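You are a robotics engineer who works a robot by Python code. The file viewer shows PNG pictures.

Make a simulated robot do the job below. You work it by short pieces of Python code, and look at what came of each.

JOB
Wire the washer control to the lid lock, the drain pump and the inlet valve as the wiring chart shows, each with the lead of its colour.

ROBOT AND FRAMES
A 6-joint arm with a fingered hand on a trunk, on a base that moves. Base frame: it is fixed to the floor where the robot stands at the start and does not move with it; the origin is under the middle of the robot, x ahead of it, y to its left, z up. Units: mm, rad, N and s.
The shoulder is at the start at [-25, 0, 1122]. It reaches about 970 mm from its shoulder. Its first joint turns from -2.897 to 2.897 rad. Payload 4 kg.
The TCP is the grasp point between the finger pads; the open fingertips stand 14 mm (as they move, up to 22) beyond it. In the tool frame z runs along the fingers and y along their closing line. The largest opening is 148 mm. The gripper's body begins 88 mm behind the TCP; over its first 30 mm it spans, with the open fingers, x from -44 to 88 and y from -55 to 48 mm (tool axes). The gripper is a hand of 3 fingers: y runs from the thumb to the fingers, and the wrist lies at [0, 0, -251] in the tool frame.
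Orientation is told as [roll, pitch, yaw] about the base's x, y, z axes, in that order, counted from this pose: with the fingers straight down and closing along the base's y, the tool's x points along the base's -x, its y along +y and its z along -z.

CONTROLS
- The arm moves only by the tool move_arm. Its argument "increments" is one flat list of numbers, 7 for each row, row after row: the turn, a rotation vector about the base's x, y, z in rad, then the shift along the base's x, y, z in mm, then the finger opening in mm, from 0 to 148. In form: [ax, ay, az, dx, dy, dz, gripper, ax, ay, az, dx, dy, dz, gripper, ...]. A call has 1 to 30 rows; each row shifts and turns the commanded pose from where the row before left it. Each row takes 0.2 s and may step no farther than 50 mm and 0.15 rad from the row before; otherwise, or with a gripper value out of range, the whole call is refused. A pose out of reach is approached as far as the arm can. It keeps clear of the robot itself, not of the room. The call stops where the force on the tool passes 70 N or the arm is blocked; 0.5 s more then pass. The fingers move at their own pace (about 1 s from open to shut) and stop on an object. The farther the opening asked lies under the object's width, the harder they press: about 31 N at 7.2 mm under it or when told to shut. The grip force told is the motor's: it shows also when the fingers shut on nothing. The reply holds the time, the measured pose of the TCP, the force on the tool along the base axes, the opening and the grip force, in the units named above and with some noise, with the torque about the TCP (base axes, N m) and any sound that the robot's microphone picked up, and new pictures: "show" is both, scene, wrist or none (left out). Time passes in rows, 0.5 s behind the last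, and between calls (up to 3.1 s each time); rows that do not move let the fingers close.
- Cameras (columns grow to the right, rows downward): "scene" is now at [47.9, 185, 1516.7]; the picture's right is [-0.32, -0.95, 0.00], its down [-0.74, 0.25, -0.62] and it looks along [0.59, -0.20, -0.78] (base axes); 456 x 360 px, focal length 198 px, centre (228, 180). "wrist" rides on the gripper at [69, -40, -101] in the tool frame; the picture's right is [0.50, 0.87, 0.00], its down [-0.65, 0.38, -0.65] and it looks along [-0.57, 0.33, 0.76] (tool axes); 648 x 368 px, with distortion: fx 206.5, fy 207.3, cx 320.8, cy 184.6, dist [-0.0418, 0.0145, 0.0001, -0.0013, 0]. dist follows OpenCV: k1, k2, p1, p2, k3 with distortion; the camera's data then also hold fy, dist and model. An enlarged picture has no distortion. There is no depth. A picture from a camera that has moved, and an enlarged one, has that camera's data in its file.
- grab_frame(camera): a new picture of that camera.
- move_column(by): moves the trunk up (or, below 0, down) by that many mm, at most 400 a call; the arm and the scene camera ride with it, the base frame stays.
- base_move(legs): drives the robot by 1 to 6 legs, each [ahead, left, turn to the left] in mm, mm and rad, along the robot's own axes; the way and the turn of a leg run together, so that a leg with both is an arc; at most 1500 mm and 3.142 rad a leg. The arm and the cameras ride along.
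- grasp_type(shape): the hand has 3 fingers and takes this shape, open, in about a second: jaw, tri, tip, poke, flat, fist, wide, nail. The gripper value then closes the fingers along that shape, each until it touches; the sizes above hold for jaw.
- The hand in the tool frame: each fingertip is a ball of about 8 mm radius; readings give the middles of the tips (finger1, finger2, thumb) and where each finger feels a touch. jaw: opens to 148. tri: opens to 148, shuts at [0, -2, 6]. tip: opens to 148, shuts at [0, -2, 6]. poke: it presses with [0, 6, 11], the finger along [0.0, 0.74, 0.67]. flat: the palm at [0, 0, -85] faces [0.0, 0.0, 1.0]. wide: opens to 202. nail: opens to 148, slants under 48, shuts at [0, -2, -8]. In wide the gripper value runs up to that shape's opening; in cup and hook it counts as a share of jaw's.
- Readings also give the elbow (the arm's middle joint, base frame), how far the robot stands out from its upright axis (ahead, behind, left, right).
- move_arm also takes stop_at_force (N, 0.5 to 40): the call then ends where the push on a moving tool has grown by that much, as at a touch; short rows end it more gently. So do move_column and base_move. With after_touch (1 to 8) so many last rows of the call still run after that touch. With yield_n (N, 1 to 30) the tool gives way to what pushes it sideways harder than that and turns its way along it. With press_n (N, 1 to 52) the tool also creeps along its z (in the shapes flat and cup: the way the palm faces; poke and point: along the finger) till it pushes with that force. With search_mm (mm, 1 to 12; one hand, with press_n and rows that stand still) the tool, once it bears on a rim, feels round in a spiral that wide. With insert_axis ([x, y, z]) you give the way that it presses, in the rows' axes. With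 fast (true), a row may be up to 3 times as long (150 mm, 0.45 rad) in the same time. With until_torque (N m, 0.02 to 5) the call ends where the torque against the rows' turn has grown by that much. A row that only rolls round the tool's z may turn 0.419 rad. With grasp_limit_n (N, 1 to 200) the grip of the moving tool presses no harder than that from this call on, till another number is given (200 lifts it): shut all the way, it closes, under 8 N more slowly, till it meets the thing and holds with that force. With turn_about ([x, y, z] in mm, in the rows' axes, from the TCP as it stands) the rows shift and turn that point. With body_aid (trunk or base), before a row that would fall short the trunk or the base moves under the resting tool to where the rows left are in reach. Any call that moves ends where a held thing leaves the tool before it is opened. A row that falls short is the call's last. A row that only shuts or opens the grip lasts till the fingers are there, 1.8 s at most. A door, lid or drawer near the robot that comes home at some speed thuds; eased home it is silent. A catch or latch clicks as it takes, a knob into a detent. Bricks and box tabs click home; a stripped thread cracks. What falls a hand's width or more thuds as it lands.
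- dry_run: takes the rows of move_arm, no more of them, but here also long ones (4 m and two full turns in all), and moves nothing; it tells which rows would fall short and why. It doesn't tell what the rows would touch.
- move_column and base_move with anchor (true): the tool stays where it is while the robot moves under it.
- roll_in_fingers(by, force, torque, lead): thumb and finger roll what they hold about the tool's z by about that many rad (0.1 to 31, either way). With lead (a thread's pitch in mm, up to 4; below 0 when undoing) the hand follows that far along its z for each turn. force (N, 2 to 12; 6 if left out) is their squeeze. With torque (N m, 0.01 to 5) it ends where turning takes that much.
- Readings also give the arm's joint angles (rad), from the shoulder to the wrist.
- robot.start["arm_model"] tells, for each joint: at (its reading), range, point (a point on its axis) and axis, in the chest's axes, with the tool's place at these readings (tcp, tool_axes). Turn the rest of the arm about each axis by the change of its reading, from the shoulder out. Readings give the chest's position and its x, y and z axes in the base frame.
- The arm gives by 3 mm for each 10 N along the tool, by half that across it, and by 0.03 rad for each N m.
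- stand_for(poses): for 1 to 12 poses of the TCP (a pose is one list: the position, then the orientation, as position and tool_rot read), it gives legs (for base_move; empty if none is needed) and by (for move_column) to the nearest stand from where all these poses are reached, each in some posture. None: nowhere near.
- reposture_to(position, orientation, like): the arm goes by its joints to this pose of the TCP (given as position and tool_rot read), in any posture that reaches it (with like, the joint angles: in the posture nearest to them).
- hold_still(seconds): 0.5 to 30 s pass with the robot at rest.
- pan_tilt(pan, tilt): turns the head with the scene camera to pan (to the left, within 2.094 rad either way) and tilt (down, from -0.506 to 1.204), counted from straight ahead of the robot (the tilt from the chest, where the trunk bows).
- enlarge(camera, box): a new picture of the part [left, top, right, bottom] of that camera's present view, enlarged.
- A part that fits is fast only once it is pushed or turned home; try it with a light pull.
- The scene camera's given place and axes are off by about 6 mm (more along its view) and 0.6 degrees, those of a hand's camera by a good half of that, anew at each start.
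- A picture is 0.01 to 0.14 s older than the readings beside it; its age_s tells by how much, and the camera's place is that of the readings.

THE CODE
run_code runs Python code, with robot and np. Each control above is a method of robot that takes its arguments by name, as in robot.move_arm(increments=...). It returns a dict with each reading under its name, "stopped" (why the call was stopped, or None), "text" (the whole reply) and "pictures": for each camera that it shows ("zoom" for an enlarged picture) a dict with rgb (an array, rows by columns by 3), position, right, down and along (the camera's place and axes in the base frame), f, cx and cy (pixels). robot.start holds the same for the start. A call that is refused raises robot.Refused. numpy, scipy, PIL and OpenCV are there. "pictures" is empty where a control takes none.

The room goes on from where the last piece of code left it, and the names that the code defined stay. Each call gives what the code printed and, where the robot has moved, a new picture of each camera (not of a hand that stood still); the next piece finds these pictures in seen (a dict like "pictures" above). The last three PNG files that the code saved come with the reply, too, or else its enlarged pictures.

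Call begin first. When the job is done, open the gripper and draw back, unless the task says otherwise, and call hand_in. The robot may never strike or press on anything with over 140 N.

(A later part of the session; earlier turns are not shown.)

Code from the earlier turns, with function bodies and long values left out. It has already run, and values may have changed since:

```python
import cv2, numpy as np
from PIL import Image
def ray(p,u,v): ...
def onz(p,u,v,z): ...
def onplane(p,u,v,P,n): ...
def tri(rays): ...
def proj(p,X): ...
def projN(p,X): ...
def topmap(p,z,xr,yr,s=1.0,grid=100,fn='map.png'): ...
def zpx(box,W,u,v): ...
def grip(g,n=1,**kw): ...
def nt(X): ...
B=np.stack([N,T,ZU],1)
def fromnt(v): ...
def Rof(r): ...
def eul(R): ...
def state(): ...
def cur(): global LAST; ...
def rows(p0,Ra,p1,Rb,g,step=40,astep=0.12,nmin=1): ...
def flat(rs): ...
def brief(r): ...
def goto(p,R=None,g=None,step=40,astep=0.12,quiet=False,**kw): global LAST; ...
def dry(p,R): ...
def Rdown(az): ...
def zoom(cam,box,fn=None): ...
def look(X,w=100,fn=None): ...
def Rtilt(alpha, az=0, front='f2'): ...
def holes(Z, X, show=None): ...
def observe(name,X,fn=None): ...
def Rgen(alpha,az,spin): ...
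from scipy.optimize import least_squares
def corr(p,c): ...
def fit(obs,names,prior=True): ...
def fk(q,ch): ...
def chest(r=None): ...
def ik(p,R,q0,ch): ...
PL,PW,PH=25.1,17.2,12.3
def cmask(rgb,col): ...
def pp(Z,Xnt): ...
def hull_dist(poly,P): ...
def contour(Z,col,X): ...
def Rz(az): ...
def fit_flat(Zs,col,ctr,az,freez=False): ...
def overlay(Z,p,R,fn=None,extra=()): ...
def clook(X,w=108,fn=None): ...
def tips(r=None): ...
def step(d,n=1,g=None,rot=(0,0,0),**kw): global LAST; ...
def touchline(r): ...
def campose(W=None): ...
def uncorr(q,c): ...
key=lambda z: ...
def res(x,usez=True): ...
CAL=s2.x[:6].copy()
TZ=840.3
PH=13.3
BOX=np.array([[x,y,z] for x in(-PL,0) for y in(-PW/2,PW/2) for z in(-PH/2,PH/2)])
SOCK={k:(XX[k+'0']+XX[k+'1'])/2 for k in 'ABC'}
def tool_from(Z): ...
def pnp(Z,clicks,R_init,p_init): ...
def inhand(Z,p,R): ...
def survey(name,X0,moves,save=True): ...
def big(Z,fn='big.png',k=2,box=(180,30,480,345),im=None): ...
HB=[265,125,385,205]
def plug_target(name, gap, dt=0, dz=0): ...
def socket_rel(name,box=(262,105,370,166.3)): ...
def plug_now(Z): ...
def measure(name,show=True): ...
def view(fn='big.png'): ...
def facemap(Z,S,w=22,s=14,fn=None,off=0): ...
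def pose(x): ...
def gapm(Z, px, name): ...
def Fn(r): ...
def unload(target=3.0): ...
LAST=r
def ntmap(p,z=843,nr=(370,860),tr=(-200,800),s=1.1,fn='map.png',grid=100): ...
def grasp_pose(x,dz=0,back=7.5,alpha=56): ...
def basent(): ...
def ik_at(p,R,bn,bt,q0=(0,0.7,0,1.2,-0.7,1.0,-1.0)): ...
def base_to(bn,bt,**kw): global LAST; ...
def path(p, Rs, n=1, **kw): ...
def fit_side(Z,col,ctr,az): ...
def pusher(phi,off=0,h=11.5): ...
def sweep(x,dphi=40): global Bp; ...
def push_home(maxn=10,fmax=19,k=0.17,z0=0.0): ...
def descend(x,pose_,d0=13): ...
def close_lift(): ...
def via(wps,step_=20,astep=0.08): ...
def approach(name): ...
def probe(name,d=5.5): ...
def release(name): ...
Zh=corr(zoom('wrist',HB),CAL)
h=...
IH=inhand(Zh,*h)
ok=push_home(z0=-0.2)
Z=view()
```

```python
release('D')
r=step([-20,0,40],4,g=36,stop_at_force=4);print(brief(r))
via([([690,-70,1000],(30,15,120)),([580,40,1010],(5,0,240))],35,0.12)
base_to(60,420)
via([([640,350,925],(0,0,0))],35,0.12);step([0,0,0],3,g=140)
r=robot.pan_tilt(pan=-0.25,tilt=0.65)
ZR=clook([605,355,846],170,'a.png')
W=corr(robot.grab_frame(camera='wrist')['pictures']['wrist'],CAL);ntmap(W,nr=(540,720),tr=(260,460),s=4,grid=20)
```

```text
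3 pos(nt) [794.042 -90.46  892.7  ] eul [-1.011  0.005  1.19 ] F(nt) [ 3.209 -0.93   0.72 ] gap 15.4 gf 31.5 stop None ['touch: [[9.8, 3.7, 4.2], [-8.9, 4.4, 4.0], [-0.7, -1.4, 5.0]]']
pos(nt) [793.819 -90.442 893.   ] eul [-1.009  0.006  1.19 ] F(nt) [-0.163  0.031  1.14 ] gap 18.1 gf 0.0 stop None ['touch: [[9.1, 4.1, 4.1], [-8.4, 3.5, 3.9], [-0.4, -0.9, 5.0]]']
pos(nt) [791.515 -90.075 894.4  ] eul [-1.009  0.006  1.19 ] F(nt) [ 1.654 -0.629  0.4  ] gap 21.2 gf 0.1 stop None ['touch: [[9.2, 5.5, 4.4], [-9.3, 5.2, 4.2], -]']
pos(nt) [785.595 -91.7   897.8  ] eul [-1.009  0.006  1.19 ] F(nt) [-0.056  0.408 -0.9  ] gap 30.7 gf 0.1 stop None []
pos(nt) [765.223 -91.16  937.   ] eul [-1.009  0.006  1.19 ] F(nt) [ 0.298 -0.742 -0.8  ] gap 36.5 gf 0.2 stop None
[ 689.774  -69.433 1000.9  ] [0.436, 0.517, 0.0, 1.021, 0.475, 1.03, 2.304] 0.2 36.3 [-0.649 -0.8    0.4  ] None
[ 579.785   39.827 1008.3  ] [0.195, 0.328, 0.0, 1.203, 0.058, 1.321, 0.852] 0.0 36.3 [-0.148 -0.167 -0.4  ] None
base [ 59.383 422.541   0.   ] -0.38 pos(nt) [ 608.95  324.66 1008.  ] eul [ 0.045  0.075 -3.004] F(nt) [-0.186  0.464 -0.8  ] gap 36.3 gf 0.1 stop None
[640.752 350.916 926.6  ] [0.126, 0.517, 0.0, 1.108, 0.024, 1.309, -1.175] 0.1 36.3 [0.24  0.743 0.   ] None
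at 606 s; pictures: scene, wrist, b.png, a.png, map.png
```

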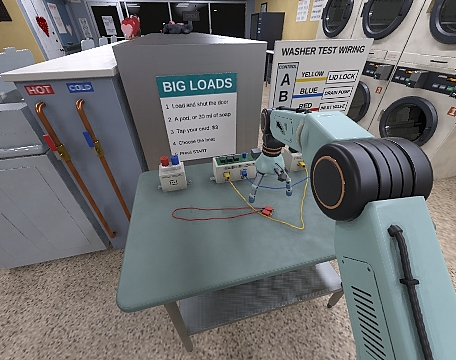

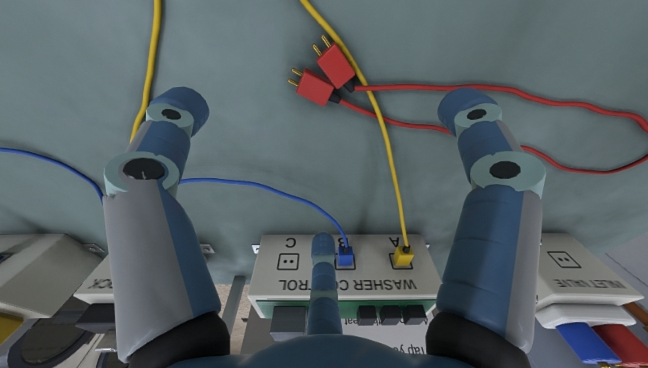

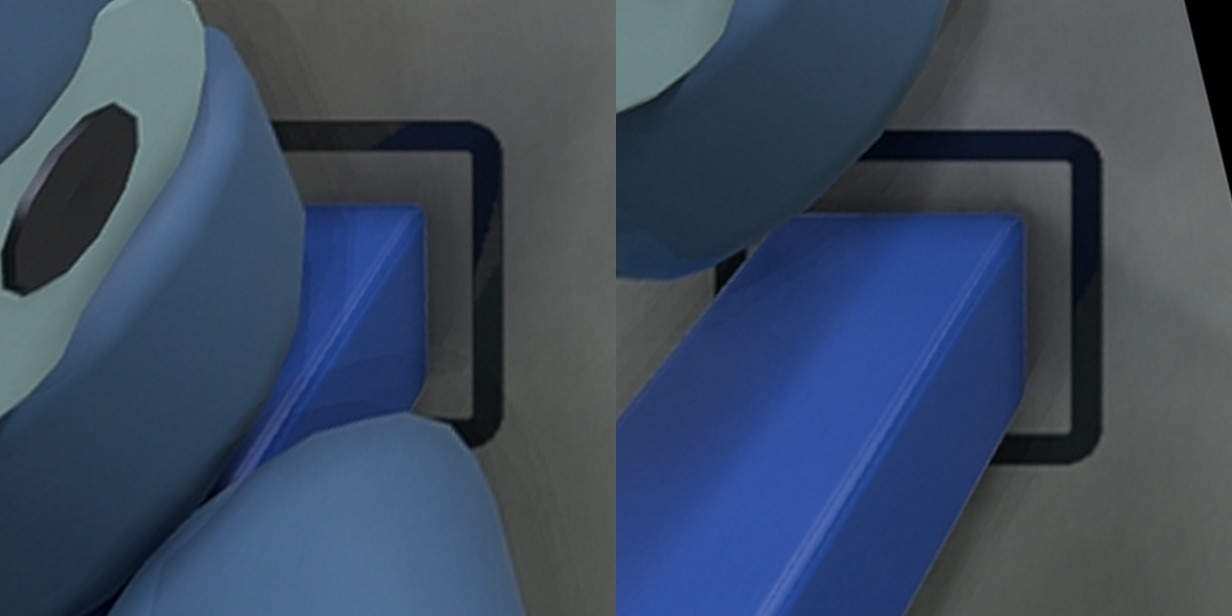

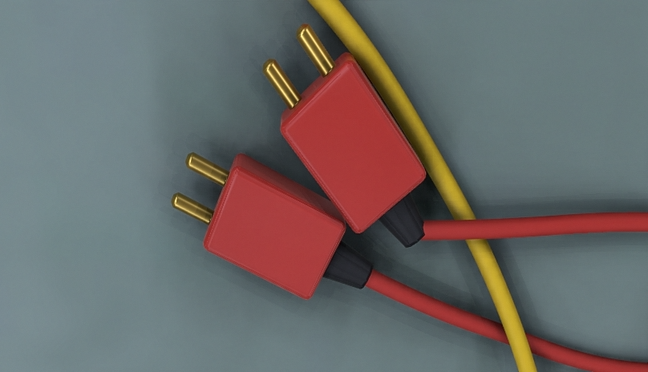

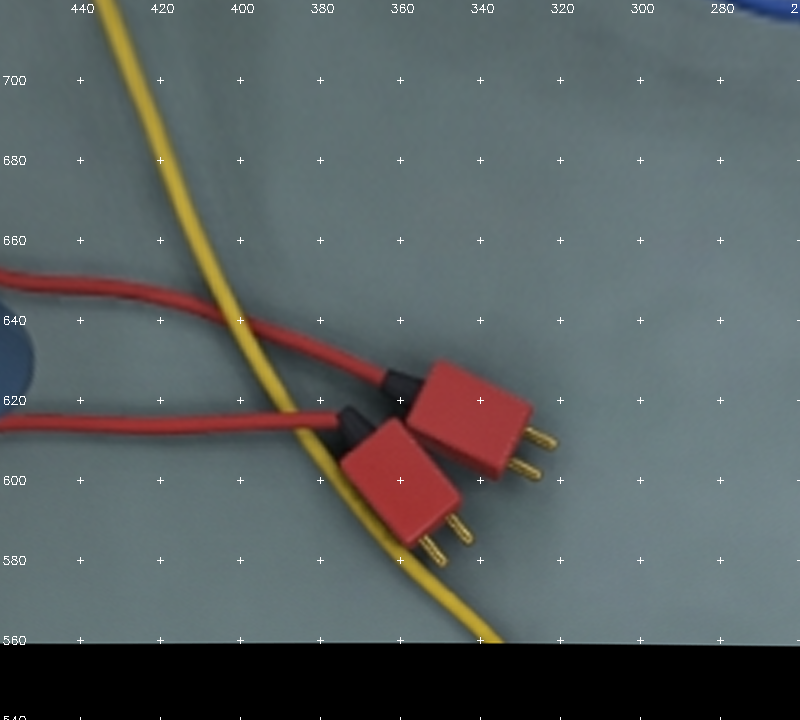

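```python
def fit_two(Z,col,x0):
    m=cmask(Z['rgb'],col);s_=np.linalg.norm(pp(Z,np.r_[x0[:2],846])-pp(Z,np.r_[x0[:2],846]+B.T@Z['right']))
    k=int(s_*5.5)|1;m=cv2.morphologyEx(m,cv2.MORPH_OPEN,cv2.getStructuringElement(cv2.MORPH_ELLIPSE,(k,k)))
    cs,_=cv2.findContours(m,cv2.RETR_EXTERNAL,cv2.CHAIN_APPROX_NONE);c=np.vstack([q[:,0] for q in cs if len(q)>100]).astype(float)
    def pose(x): R=Rz(x[2]);return np.array([x[0],x[1],TZ+PH/2])+R@[PL/2,0,0],R
    def f(x):
        return np.minimum(*[hull_dist(pp(Z,BOX@pose(y)[1].T+pose(y)[0]),c) for y in(x[:3],x[3:])])/s_
    s=least_squares(f,x0,loss='soft_l1',f_scale=0.2);print(s.x,np.sqrt(np.mean(s.fun**2)))
    return (s.x[:3],pose(s.x[:3])),(s.x[3:],pose(s.x[3:]))
r1,r2=fit_two(ZR,'r',np.array([613,343,-115,597,359,-143.]))
im=overlay(ZR,*r1[1]);Zt=dict(ZR);Zt['rgb']=im;overlay(Zt,*r2[1],'a.png')
def loc(pl,x,y): return (pl[1][0]+pl[1][1]@[x,y,0])[:2]
ball=np.r_[loc(r1,3,-19),TZ+11.5]
print(ball,[np.round((pl[1][1].T@(ball-pl[1][0])),1) for pl in(r1,r2)])
G=120;F1=np.array([0.866*68,34,6]);R=Rgen(8,-60,60)
p=ball-nt(R@F1)
path(p+[0,0,30],[R],g=G)
goto(p+[0,0,8],R,step=8);print(tips()[0])
Z=clook(ball,170);im=overlay(Z,*r1[1]);Zt=dict(Z);Zt['rgb']=im;overlay(Zt,*r2[1],'b.png')
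```

```text
[ 613.592  343.346 -116.858  598.205  359.712 -140.006] 0.2805686289932863
[589.617 338.058 851.8  ] [array([  3. , -19. ,   4.9]), array([ 7.9, 11.1,  4.9])]
pos(nt) [622.916 280.804 896.9  ] eul [-0.068 -0.118 -0.903] F(nt) [ 0.15 -0.91  0.1 ] gap 121.1 gf 0.1 stop None
joints [0.208, 0.457, 0.0, 1.318, -0.068, 1.073, -1.218]
pos(nt) [623.937 280.676 875.1  ] eul [-0.069 -0.118 -0.904] F(nt) [-1.039 -0.633 -0.5  ] gap 119.1 gf 0.1 stop None
[590.563 337.821 859.947]
at 610 s; pictures: scene, wrist, a.png, b.png
```

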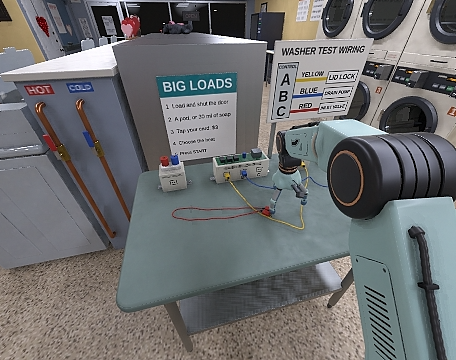

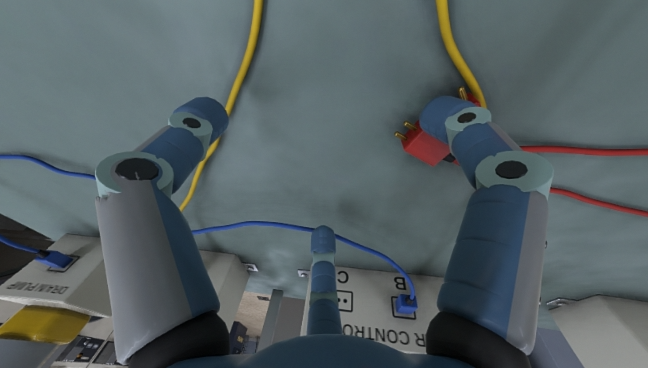

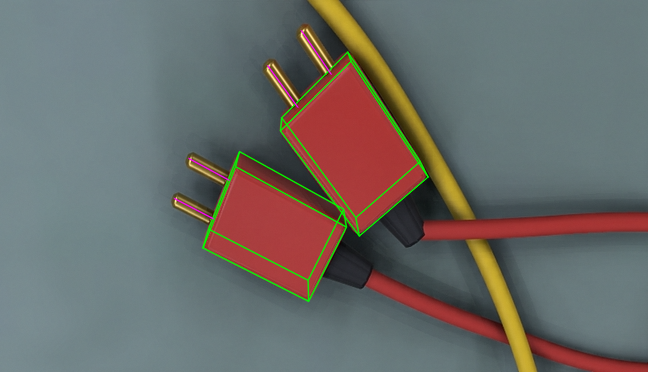

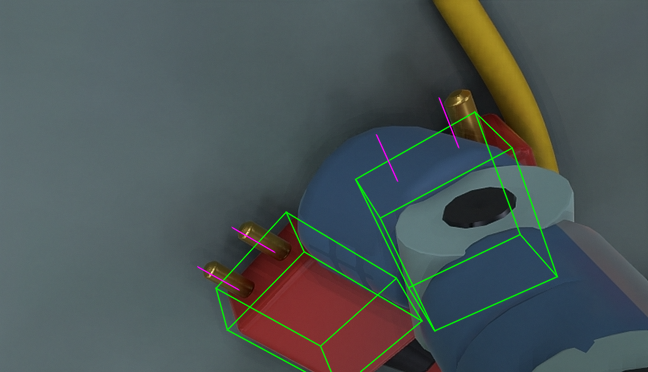

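```python
R1=r1[1][1]
step(R1@[0,1.2,0]+[-0.5,0.8,0],1)
r=step([0,0,-8.5],9,stop_at_force=2);print(tips()[0],r['stopped'],r.get('touch'))
ims=[]
for d in ([-2,6,0],[-6,6,0],[-4,10,0]):
    r=step(R1@d,5,stop_at_force=3);print(tips()[0],r['stopped'],r.get('touch'))
    ims.append(clook(tips()[0],190)['rgb'][:,100:560])
Image.fromarray(np.hstack(ims)).save('a.png')
```

```text
[589.876 337.652 852.947] None None
[595.875 336.938 851.747] None None
[603.762 340.109 851.847] None None
[615.873 337.864 850.947] None None
at 617 s; pictures: scene, wrist, a.png
```

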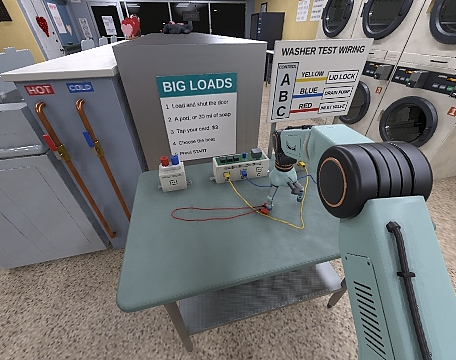

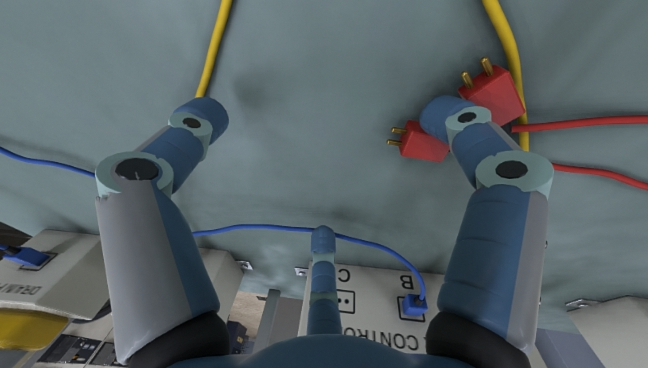

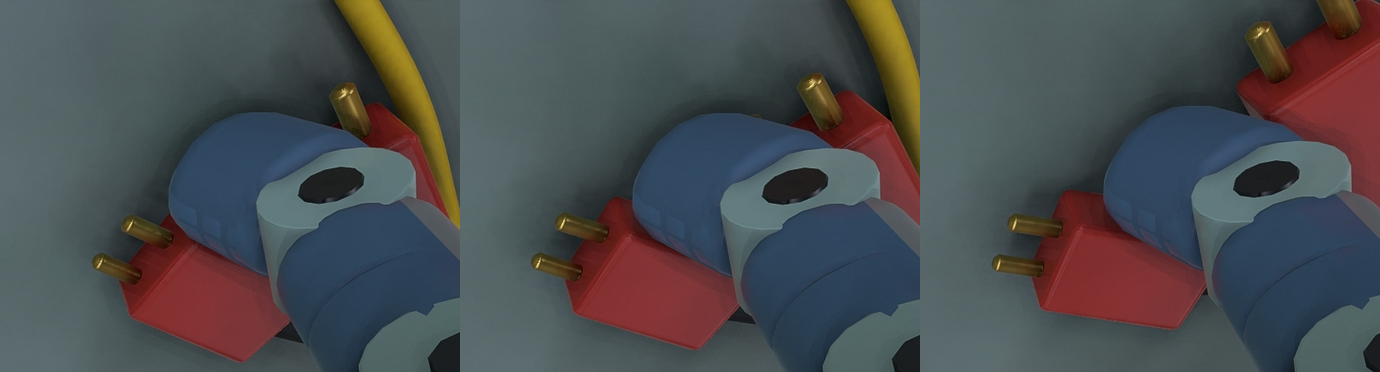

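```python
r=step([35,9,0],12,stop_at_force=3);print(tips(),r['stopped'],r.get('touch'))
step([-5,0,3],2);step([0,0,35],3)
goto([665,355,930],Rgen(0,0,0),g=140)
ZR=clook([632,358,846],230)
W=corr(robot.grab_frame(camera='wrist')['pictures']['wrist'],CAL);ntmap(W,nr=(570,770),tr=(260,480),s=4,grid=20)
r1=fit_flat([ZR],'r',[668,350],-85);r2=fit_flat([ZR],'r',[598,360],-140)
im=overlay(ZR,*r1[1]);Zt=dict(ZR);Zt['rgb']=im;overlay(Zt,*r2[1],'a.png')
```

```text
[[649.881 347.741 851.464]
 [751.274 289.636 865.49 ]
 [649.4   231.851 865.645]] None None
pos(nt) [664.257 353.036 929.8  ] eul [-0.003 -0.005 -0.908] F(nt) [0.241 0.205 0.3  ] gap 137.8 gf 0.1 stop None
plug centre [668.511 342.584 -72.626   0.   ] rms 0.3756483298720131
plug centre [ 605.918  362.713 -134.65     0.   ] rms 0.3043684315487231
at 623 s; pictures: scene, wrist, map.png, a.png
```

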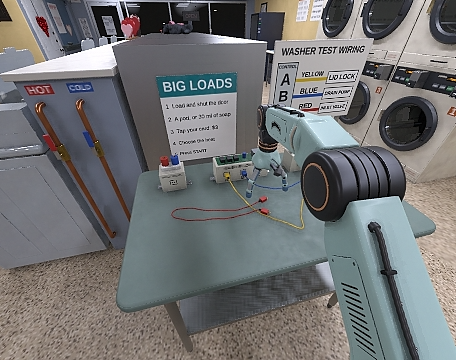

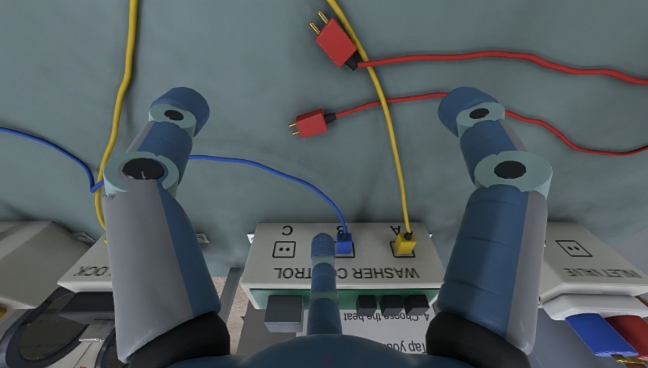

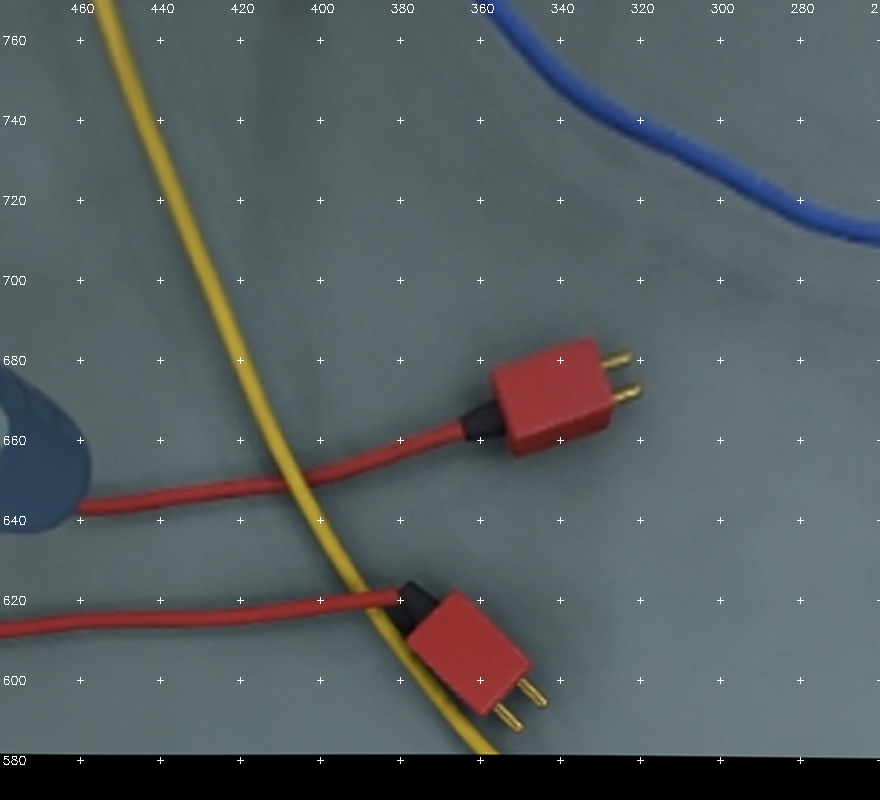

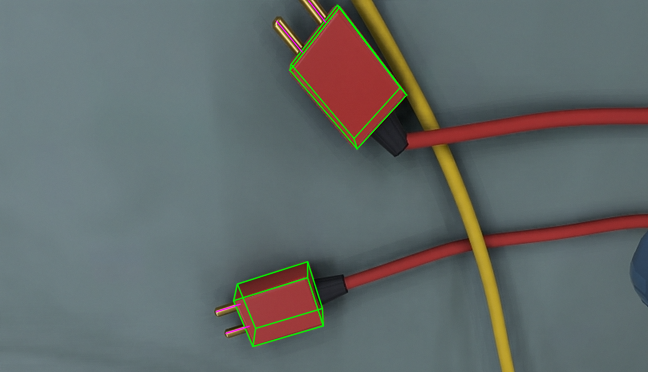

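```python
p,R=grasp_pose(r1[0],alpha=48,back=7.0)
print(ik_at(p,R,85,160),ik_at(p+[0,0,55],R,85,160),ik_at([795,304,896],Rgen(55,0,120),85,160,q0=(0,0.5,0,1.4,-1,0.4,-2)))
goto([600,560,990],Rgen(10,-20,20),g=32)
base_to(85,160)
path(p+[0,0,55],[Rgen(28,-50,70),R])
goto(p+[0,0,13],R,step=12,stop_at_force=3)
Z=clook([*r1[0][:2],847],150);overlay(Z,*r1[1],'a.png');print(p,nt(campose()[0]),tips())
```

```text
(array([-0.6 ,  0.85,  0.  ,  0.98, -0.91,  1.52, -1.04]), np.float64(0.0)) (array([-0.61,  0.79,  0.  ,  0.93, -0.9 ,  1.59, -1.11]), np.float64(0.0)) (array([-0.27,  0.5 ,  0.  ,  1.58, -1.92,  0.27, -1.1 ]), np.float64(0.0))
pos(nt) [599.706 559.994 990.   ] eul [ 0.032 -0.172 -0.906] F(nt) [ 0.224 -0.557 -1.   ] gap 48.7 gf 0.0 stop None
base [ 82.598 161.567   0.   ] -0.385 pos(nt) [623.849 299.393 988.   ] eul [ 0.032 -0.17  -0.905] F(nt) [-0.057  0.947 -0.4  ] gap 31.0 gf 0.1 stop None
pos(nt) [666.627 346.337 915.8  ] eul [-0.841  0.002 -0.075] F(nt) [ 0.651 -0.816  0.7  ] gap 31.0 gf 0.1 stop None
joints [-0.604, 0.791, 0.0, 0.932, -0.906, 1.59, -1.117]
pos(nt) [666.533 346.838 874.3  ] eul [-0.841  0.    -0.077] F(nt) [-0.019  0.316  0.1  ] gap 31.0 gf 0.1 stop None
[667.087 347.134 860.846] [667.533 345.848 873.096] [[646.277 343.909 862.219]
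 [685.561 356.993 861.615]
 [672.609 328.22  887.642]]
at 637 s; pictures: scene, wrist, a.png
```

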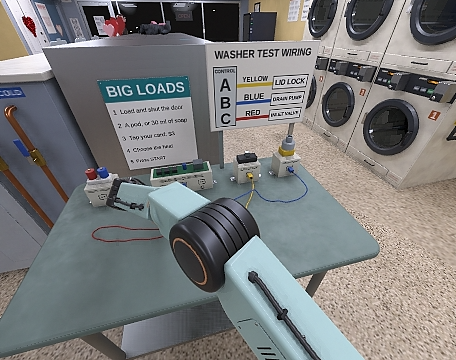

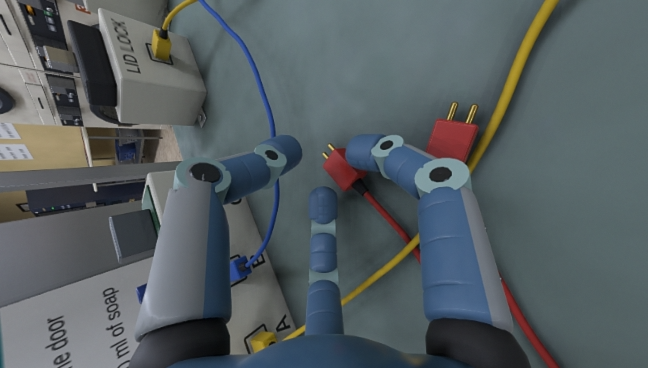

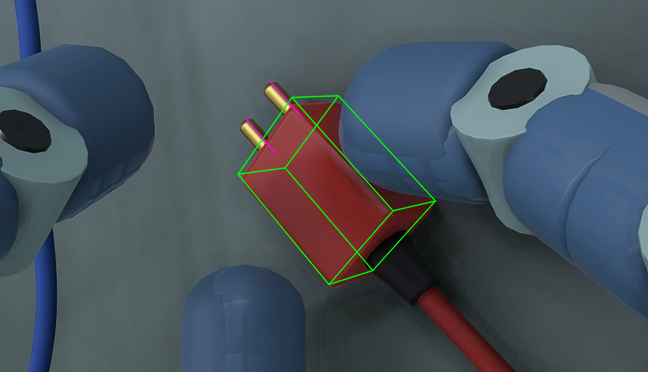

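```python
step(Rz(r1[0][2])@[0,0.6,0],1)
descend(*r1,d0=13)
if not LAST['stopped']:
    r=step([0,0,-3],6,stop_at_force=2);print(brief(r)[:125],r.get('touch'))
if nt(np.array(LAST['position']))[2]<862:
    Zh=close_lift()
```

```text
pos(nt) [667.648 346.747 868.8  ] eul [-0.84  -0.002 -0.077] F(nt) [-0.166 -0.39  -1.1  ] gap 25.9 gf 0.0 stop None None [857.753 857.067]
pos(nt) [666.736 347.674 863.1  ] eul [-0.84  -0.002 -0.079] F(nt) [ 0.278  0.112 -0.6  ] gap 25.9 gf 0.0 stop None None [852.053 851.367]
pos(nt) [666.923 346.671 860.7  ] eul [-0.84   0.    -0.079] F(nt) [-1.096  0.314  1.8  ] gap 24.9 gf 0.1 stop stopped in row [[17.0, 14.7, 12.3], [-16.5, 13.4, 14.1], None] [849.688 848.93 ]
.076] F(nt) [ 0.13  -0.109  0.11 ] gap 16.3 gf 0.0 stop None [[8.8, 9.2, 6.3], [-9.1, 8.5, 7.8], None]
076] F(nt) [ 0.019 -0.1    0.44 ] gap 14.3 gf 31.2 stop None [[9.0, 2.9, 3.4], [-8.5, 3.3, 4.8], [-0.1, -0.5, 4.5]]
pos(nt) [666.141 348.081 885.   ] eul [-0.839  0.    -0.085] F(nt) [ 0.354 -0.612  0.3  ] gap 13.5 gf 31.0 stop None [[13.5, 3.7, 5.6], [-13.1, 3.2, 5.2], [0.2, -3.3, -0.2]] [[8.7, 4.1, 4.7], [-8.7, 3.2, 5.2], [-0.6, 0.3, 5.1]]
at 647 s; pictures: scene, wrist, a.png, big.png
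```

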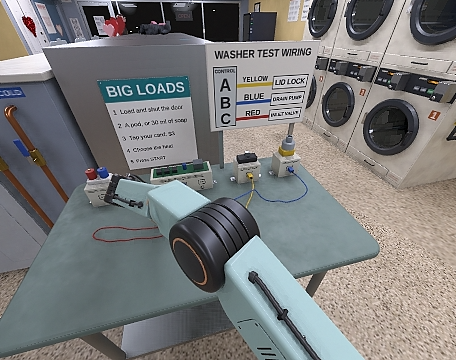

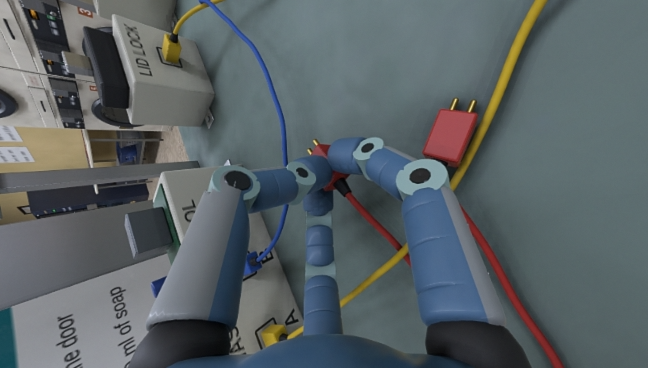

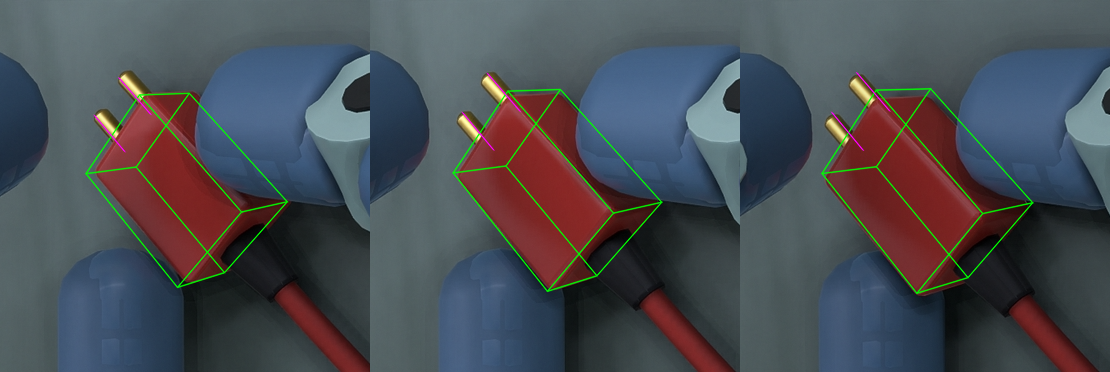

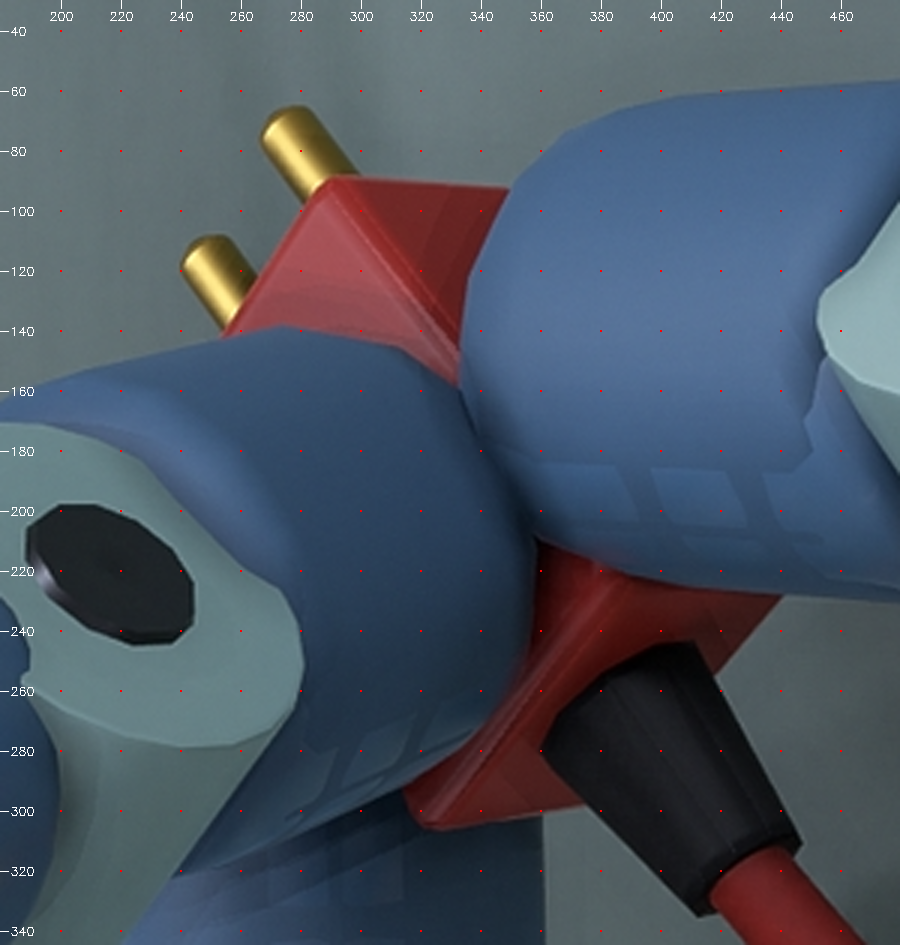

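```python
via([([680,310,897],(48,-55,120)),([710,295,905],(50,-25,120)),([755,304,900],(54,0,120))],12,0.07)
Zh=corr(zoom('wrist',HB),CAL);big(Zh)
```

```text
[679.412 308.365 898.   ] [-0.546, 0.599, 0.0, 1.344, -1.044, 1.21, -1.15] 31.1 12.9 [-0.597  1.485 -0.7  ] None
[711.094 296.313 904.9  ] [-0.438, 0.419, 0.0, 1.669, -1.379, 0.705, -1.248] 30.6 12.7 [0.018 0.223 0.2  ] None
[754.85  303.556 898.6  ] [-0.293, 0.417, 0.0, 1.717, -1.983, 0.298, -1.019] 30.7 12.3 [ 0.298 -0.742  0.4  ] None
at 656 s; pictures: scene, wrist, big.png
```

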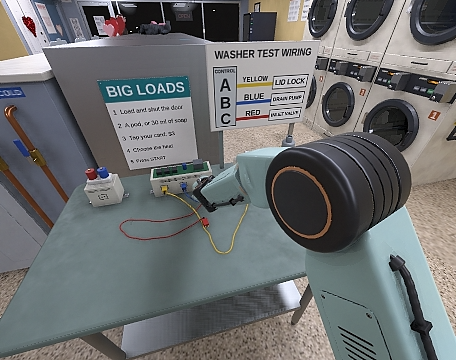

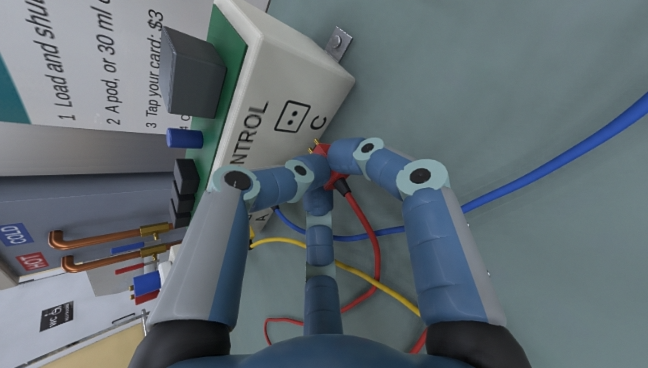

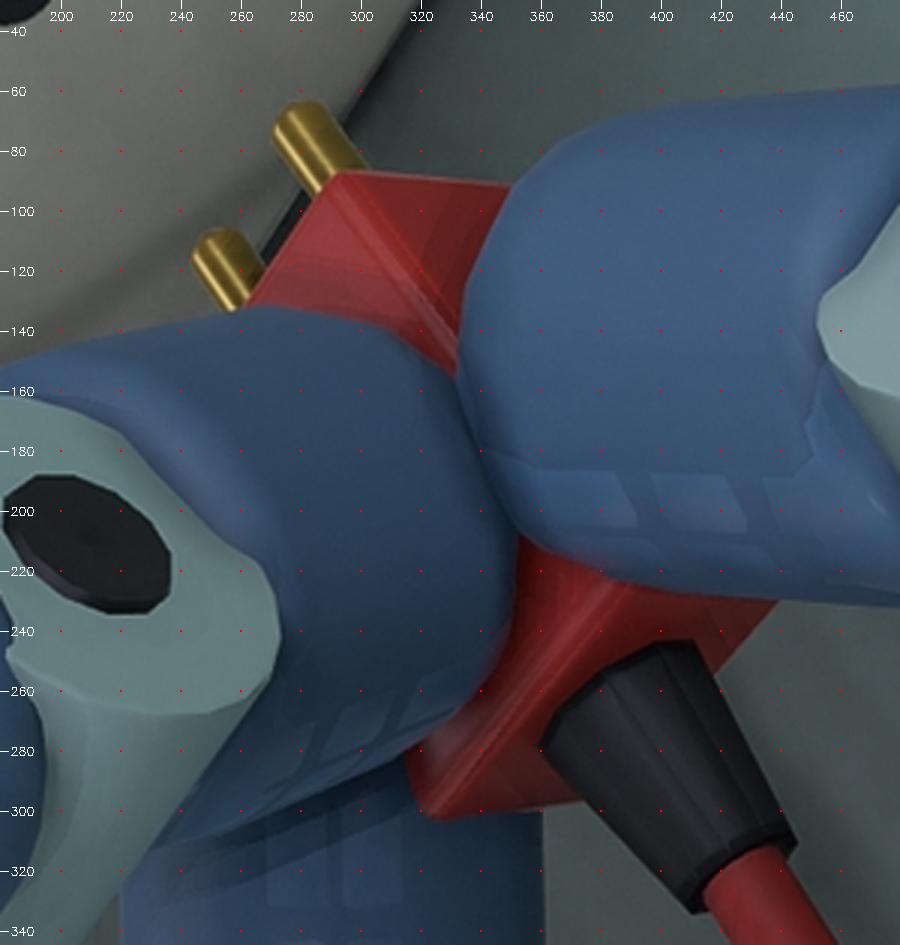

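```python
h=pnp(Zh,{'pr':(278,69),'pl':(251,112),'ftr':(291,85),'rtl':(321,305),'rtr':(390,220),'boot':(428,321)},Rz(0),np.array([776,304,888.]))
IH=inhand(Zh,*h);print(IH[0])
BIAS=np.array([0,0.8,0.1])
o=approach('C')
```

```text
face [774.428 302.642 886.553] ypr [-1.21  -0.072 -0.271] res [-0.1  0.4  0.2 -0.7  0.1  0.5 -1.  -0.1 -0.1 -0.   0.9 -0.2]
[ 0.196 -3.406 22.692]
pos(nt) [779.747 306.235 894.8  ] eul [-0.942 -0.005  1.2  ] F(nt) [ 0.13  -0.055 -0.2  ] gap 12.2 gf 30.5 stop None
socket [818.829 303.762 886.025] tips [809.353 303.969 885.233] offset [ 9.477 -0.141  0.793] [-0.276 -0.034  0.318]
socket [817.298 304.    885.119] tips [811.152 304.434 886.099] offset [ 6.149 -0.39  -0.98 ] [-0.317 -0.078  0.238]
socket [816.877 304.327 884.244] tips [814.597 305.036 885.013] offset [ 2.285 -0.693 -0.769] [-0.363 -0.063  0.267]
pos(nt) [786.75 305.17 896.2 ] eul [-0.942 -0.005  1.2  ] F(nt) [ 0.464  0.186 -0.2  ] gap 11.6 gf 28.8 stop None [-0.271, 0.482, 0.0, 1.597, -1.868, 0.244, -1.155]
at 659 s; pictures: scene, wrist, big.png
```

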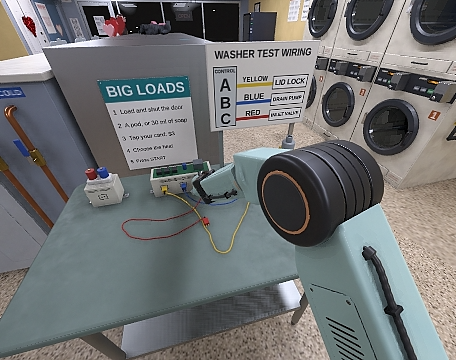

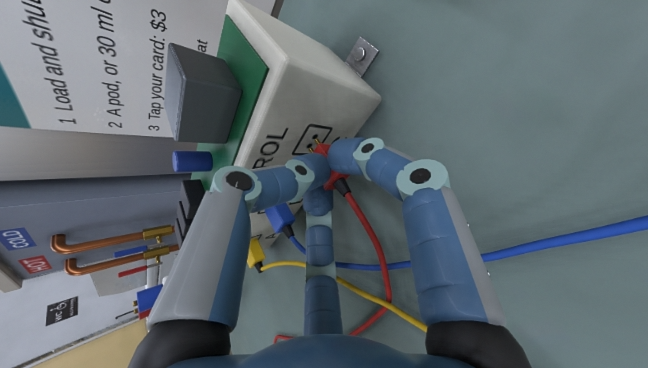

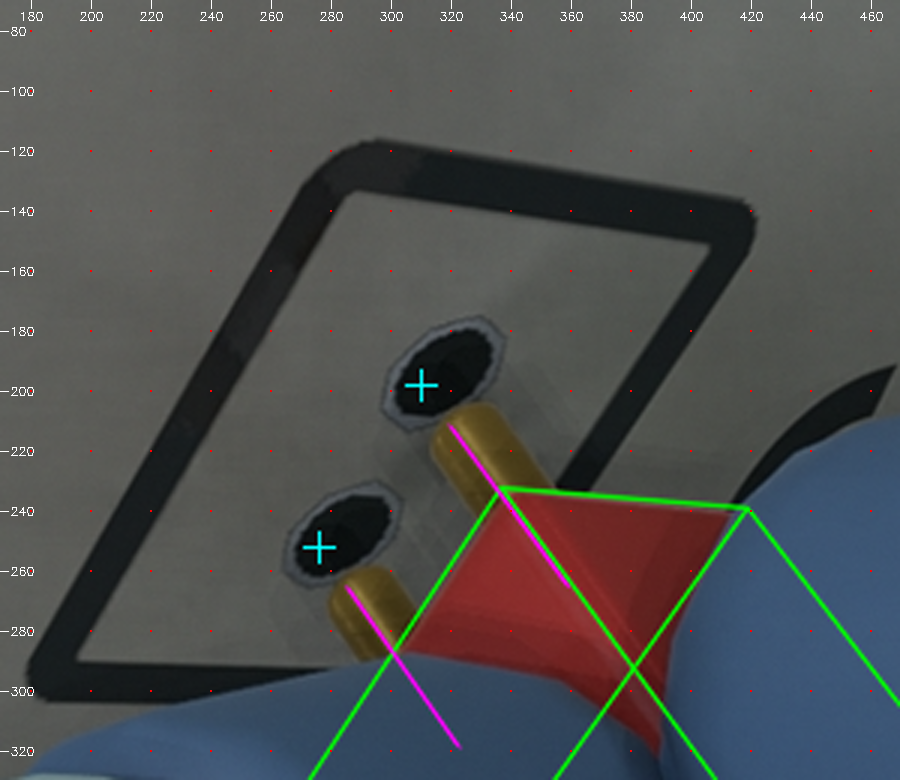

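```python
step([0,-0.1,-0.1]);probe('C')
```

```text
pos(nt) [790.221 305.919 896.   ] eul [-0.942 -0.004  1.2  ] F(nt) [-2.971 -0.117 -0.4  ] gap 13.0 gf 30.9 stop None
at 662 s; pictures: scene, wrist, b.png
```

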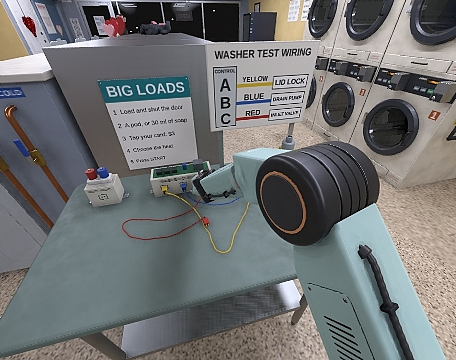

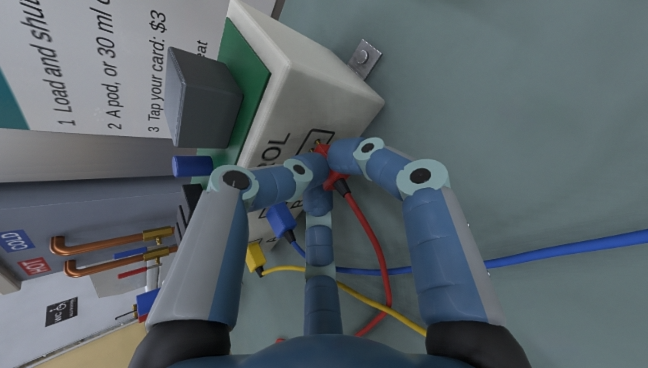

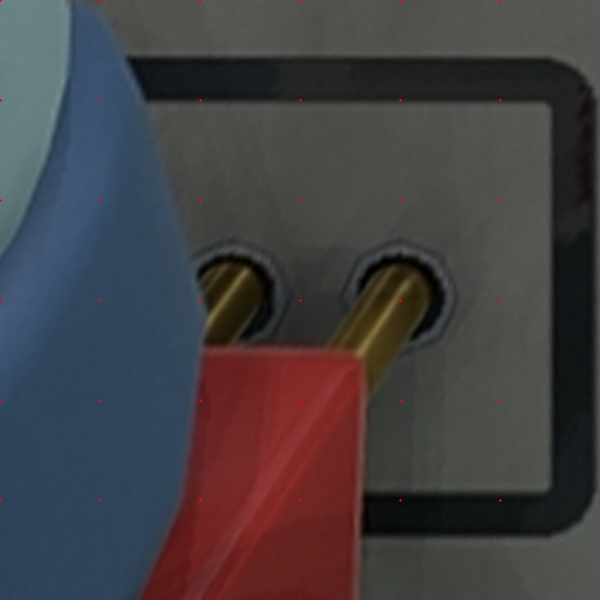

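```python
ok=push_home(z0=0.0);print(ok)
Z=view();facemap(Z,SOCK['C'],fn='b.png')
```

```text
pos(nt) [791.357 303.897 895.6  ] eul [-0.942 -0.004  1.2  ] F(nt) [-4.18   1.014  0.9  ] gap 13.0 gf 31.2 stop None []
pos(nt) [793.212 305.181 895.2  ] eul [-0.94  -0.003  1.201] F(nt) [-6.706  1.4    0.8  ] gap 13.0 gf 30.6 stop None []
pos(nt) [793.196 303.882 895.3  ] eul [-0.937 -0.003  1.203] F(nt) [-9.675  0.206  2.   ] gap 13.1 gf 31.0 stop None []
pos(nt) [795.459 305.223 894.7  ] eul [-0.937 -0.002  1.203] F(nt) [-12.257   0.462   1.4  ] gap 13.1 gf 30.6 stop None []
pos(nt) [797.969 303.537 896.1  ] eul [-0.94  -0.004  1.201] F(nt) [-8.915  0.727  2.   ] gap 13.1 gf 30.8 stop None ['heard: snap']
pos(nt) [799.175 304.022 895.1  ] eul [-0.94  -0.004  1.202] F(nt) [-11.197  -0.298   1.3  ] gap 13.4 gf 31.1 stop None []
True
at 666 s; pictures: scene, wrist, big.png, b.png
```

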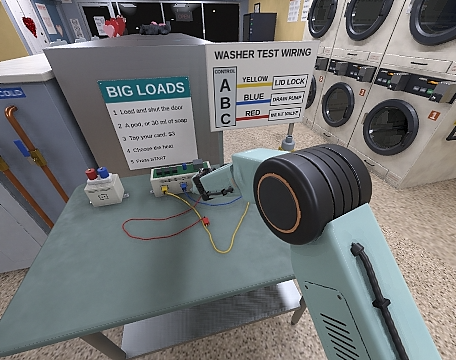

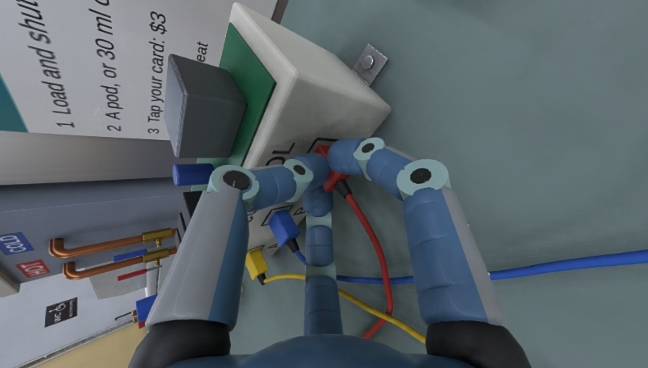

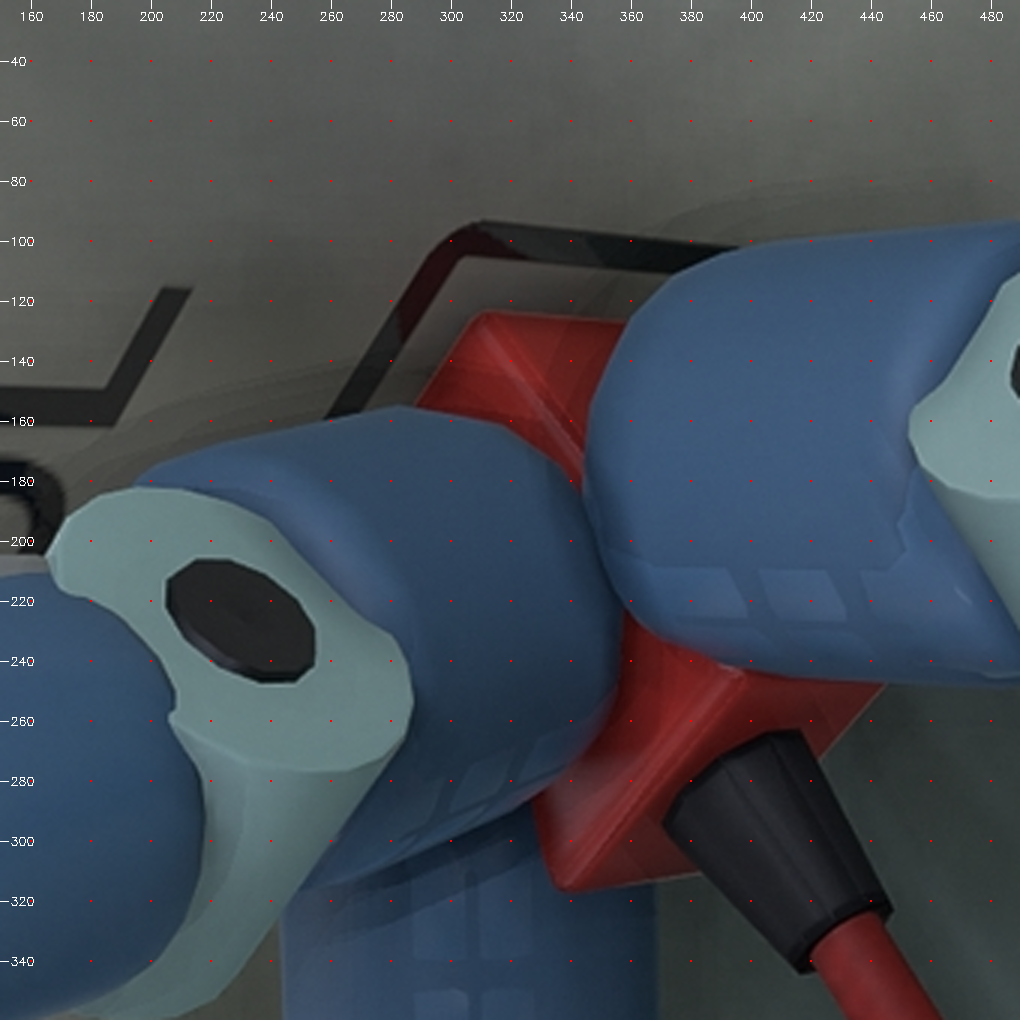

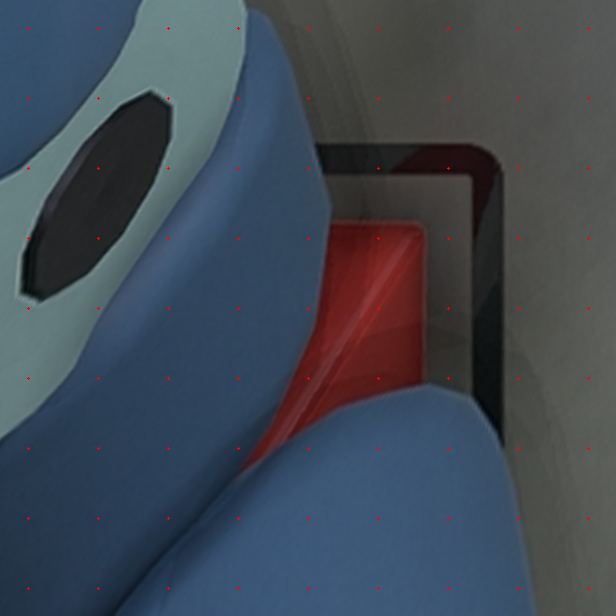

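```python
step([1.5,0,-0.4],3);print(brief(LAST)[:120])
release('C')
r=step([-20,0,45],4,g=36,stop_at_force=4);print(brief(r))
via([([680,310,985],(30,-10,100)),([560,200,1000],(5,0,20))],35,0.12)
base_to(80,380)
via([([630,375,935],(0,0,0))],35,0.12);step([0,0,0],3,g=140)
ZR=clook([610,365,846],200,'a.png')
W=corr(robot.grab_frame(camera='wrist')['pictures']['wrist'],CAL);ntmap(W,nr=(530,760),tr=(240,500),s=3.5,grid=20)
```

```text
pos(nt) [799.398 304.004 895.1  ] eul [-0.94  -0.004  1.202] F(nt) [-16.472   0.492   1.4  ] gap 13.5 gf 30.7 stop None
4 pos(nt) [797.409 304.929 894.5  ] eul [-0.94  -0.004  1.201] F(nt) [3.208 1.753 1.92 ] gap 12.7 gf 31.2 stop None ['touch: [[8.4, 2.9, 3.8], [-8.2, 2.9, 4.0], [-0.2, -1.9, 5.3]]']
pos(nt) [797.279 304.984 894.8  ] eul [-0.942 -0.004  1.2  ] F(nt) [0.456 0.259 0.99 ] gap 17.2 gf 0.0 stop None ['touch: [[8.7, 3.5, 3.4], [-10.4, 3.6, 5.2], [0.4, -0.7, 6.2]]']
pos(nt) [795.408 302.4   896.   ] eul [-0.942 -0.004  1.2  ] F(nt) [0.314 1.096 0.2  ] gap 22.1 gf 0.1 stop None ['touch: [-, [-9.6, 6.7, 3.5], -]']
pos(nt) [789.165 304.525 899.1  ] eul [-0.942 -0.006  1.2  ] F(nt) [0.146 1.244 0.1  ] gap 30.1 gf 0.0 stop None []
pos(nt) [770.262 304.362 942.7  ] eul [-0.942 -0.004  1.2  ] F(nt) [0.203 0.836 0.2  ] gap 36.7 gf 0.2 stop None
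[678.739 311.112 986.7  ] [-0.365, 0.26, 0.0, 1.484, -0.461, 0.794, -2.014] 0.2 37.3 [-1.113 -0.448 -0.1  ] None
[557.654 199.171 999.4  ] [-0.091, 0.096, 0.0, 1.583, -0.028, 1.162, -1.3] 0.0 37.3 [-0.39   0.166  0.5  ] None
base [ 83.672 379.279   0.   ] -0.383 pos(nt) [557.441 420.353 999.   ] eul [ 0.013 -0.091 -0.553] F(nt) [ 0.24   0.743 -0.6  ] gap 37.3 gf 0.1 stop None
[629.548 376.374 934.3  ] [0.007, 0.393, 0.0, 1.302, 0.002, 1.237, -1.051] 0.1 37.3 [ 0.317 -0.519 -0.6  ] None
at 691 s; pictures: scene, wrist, b.png, a.png, map.png
```

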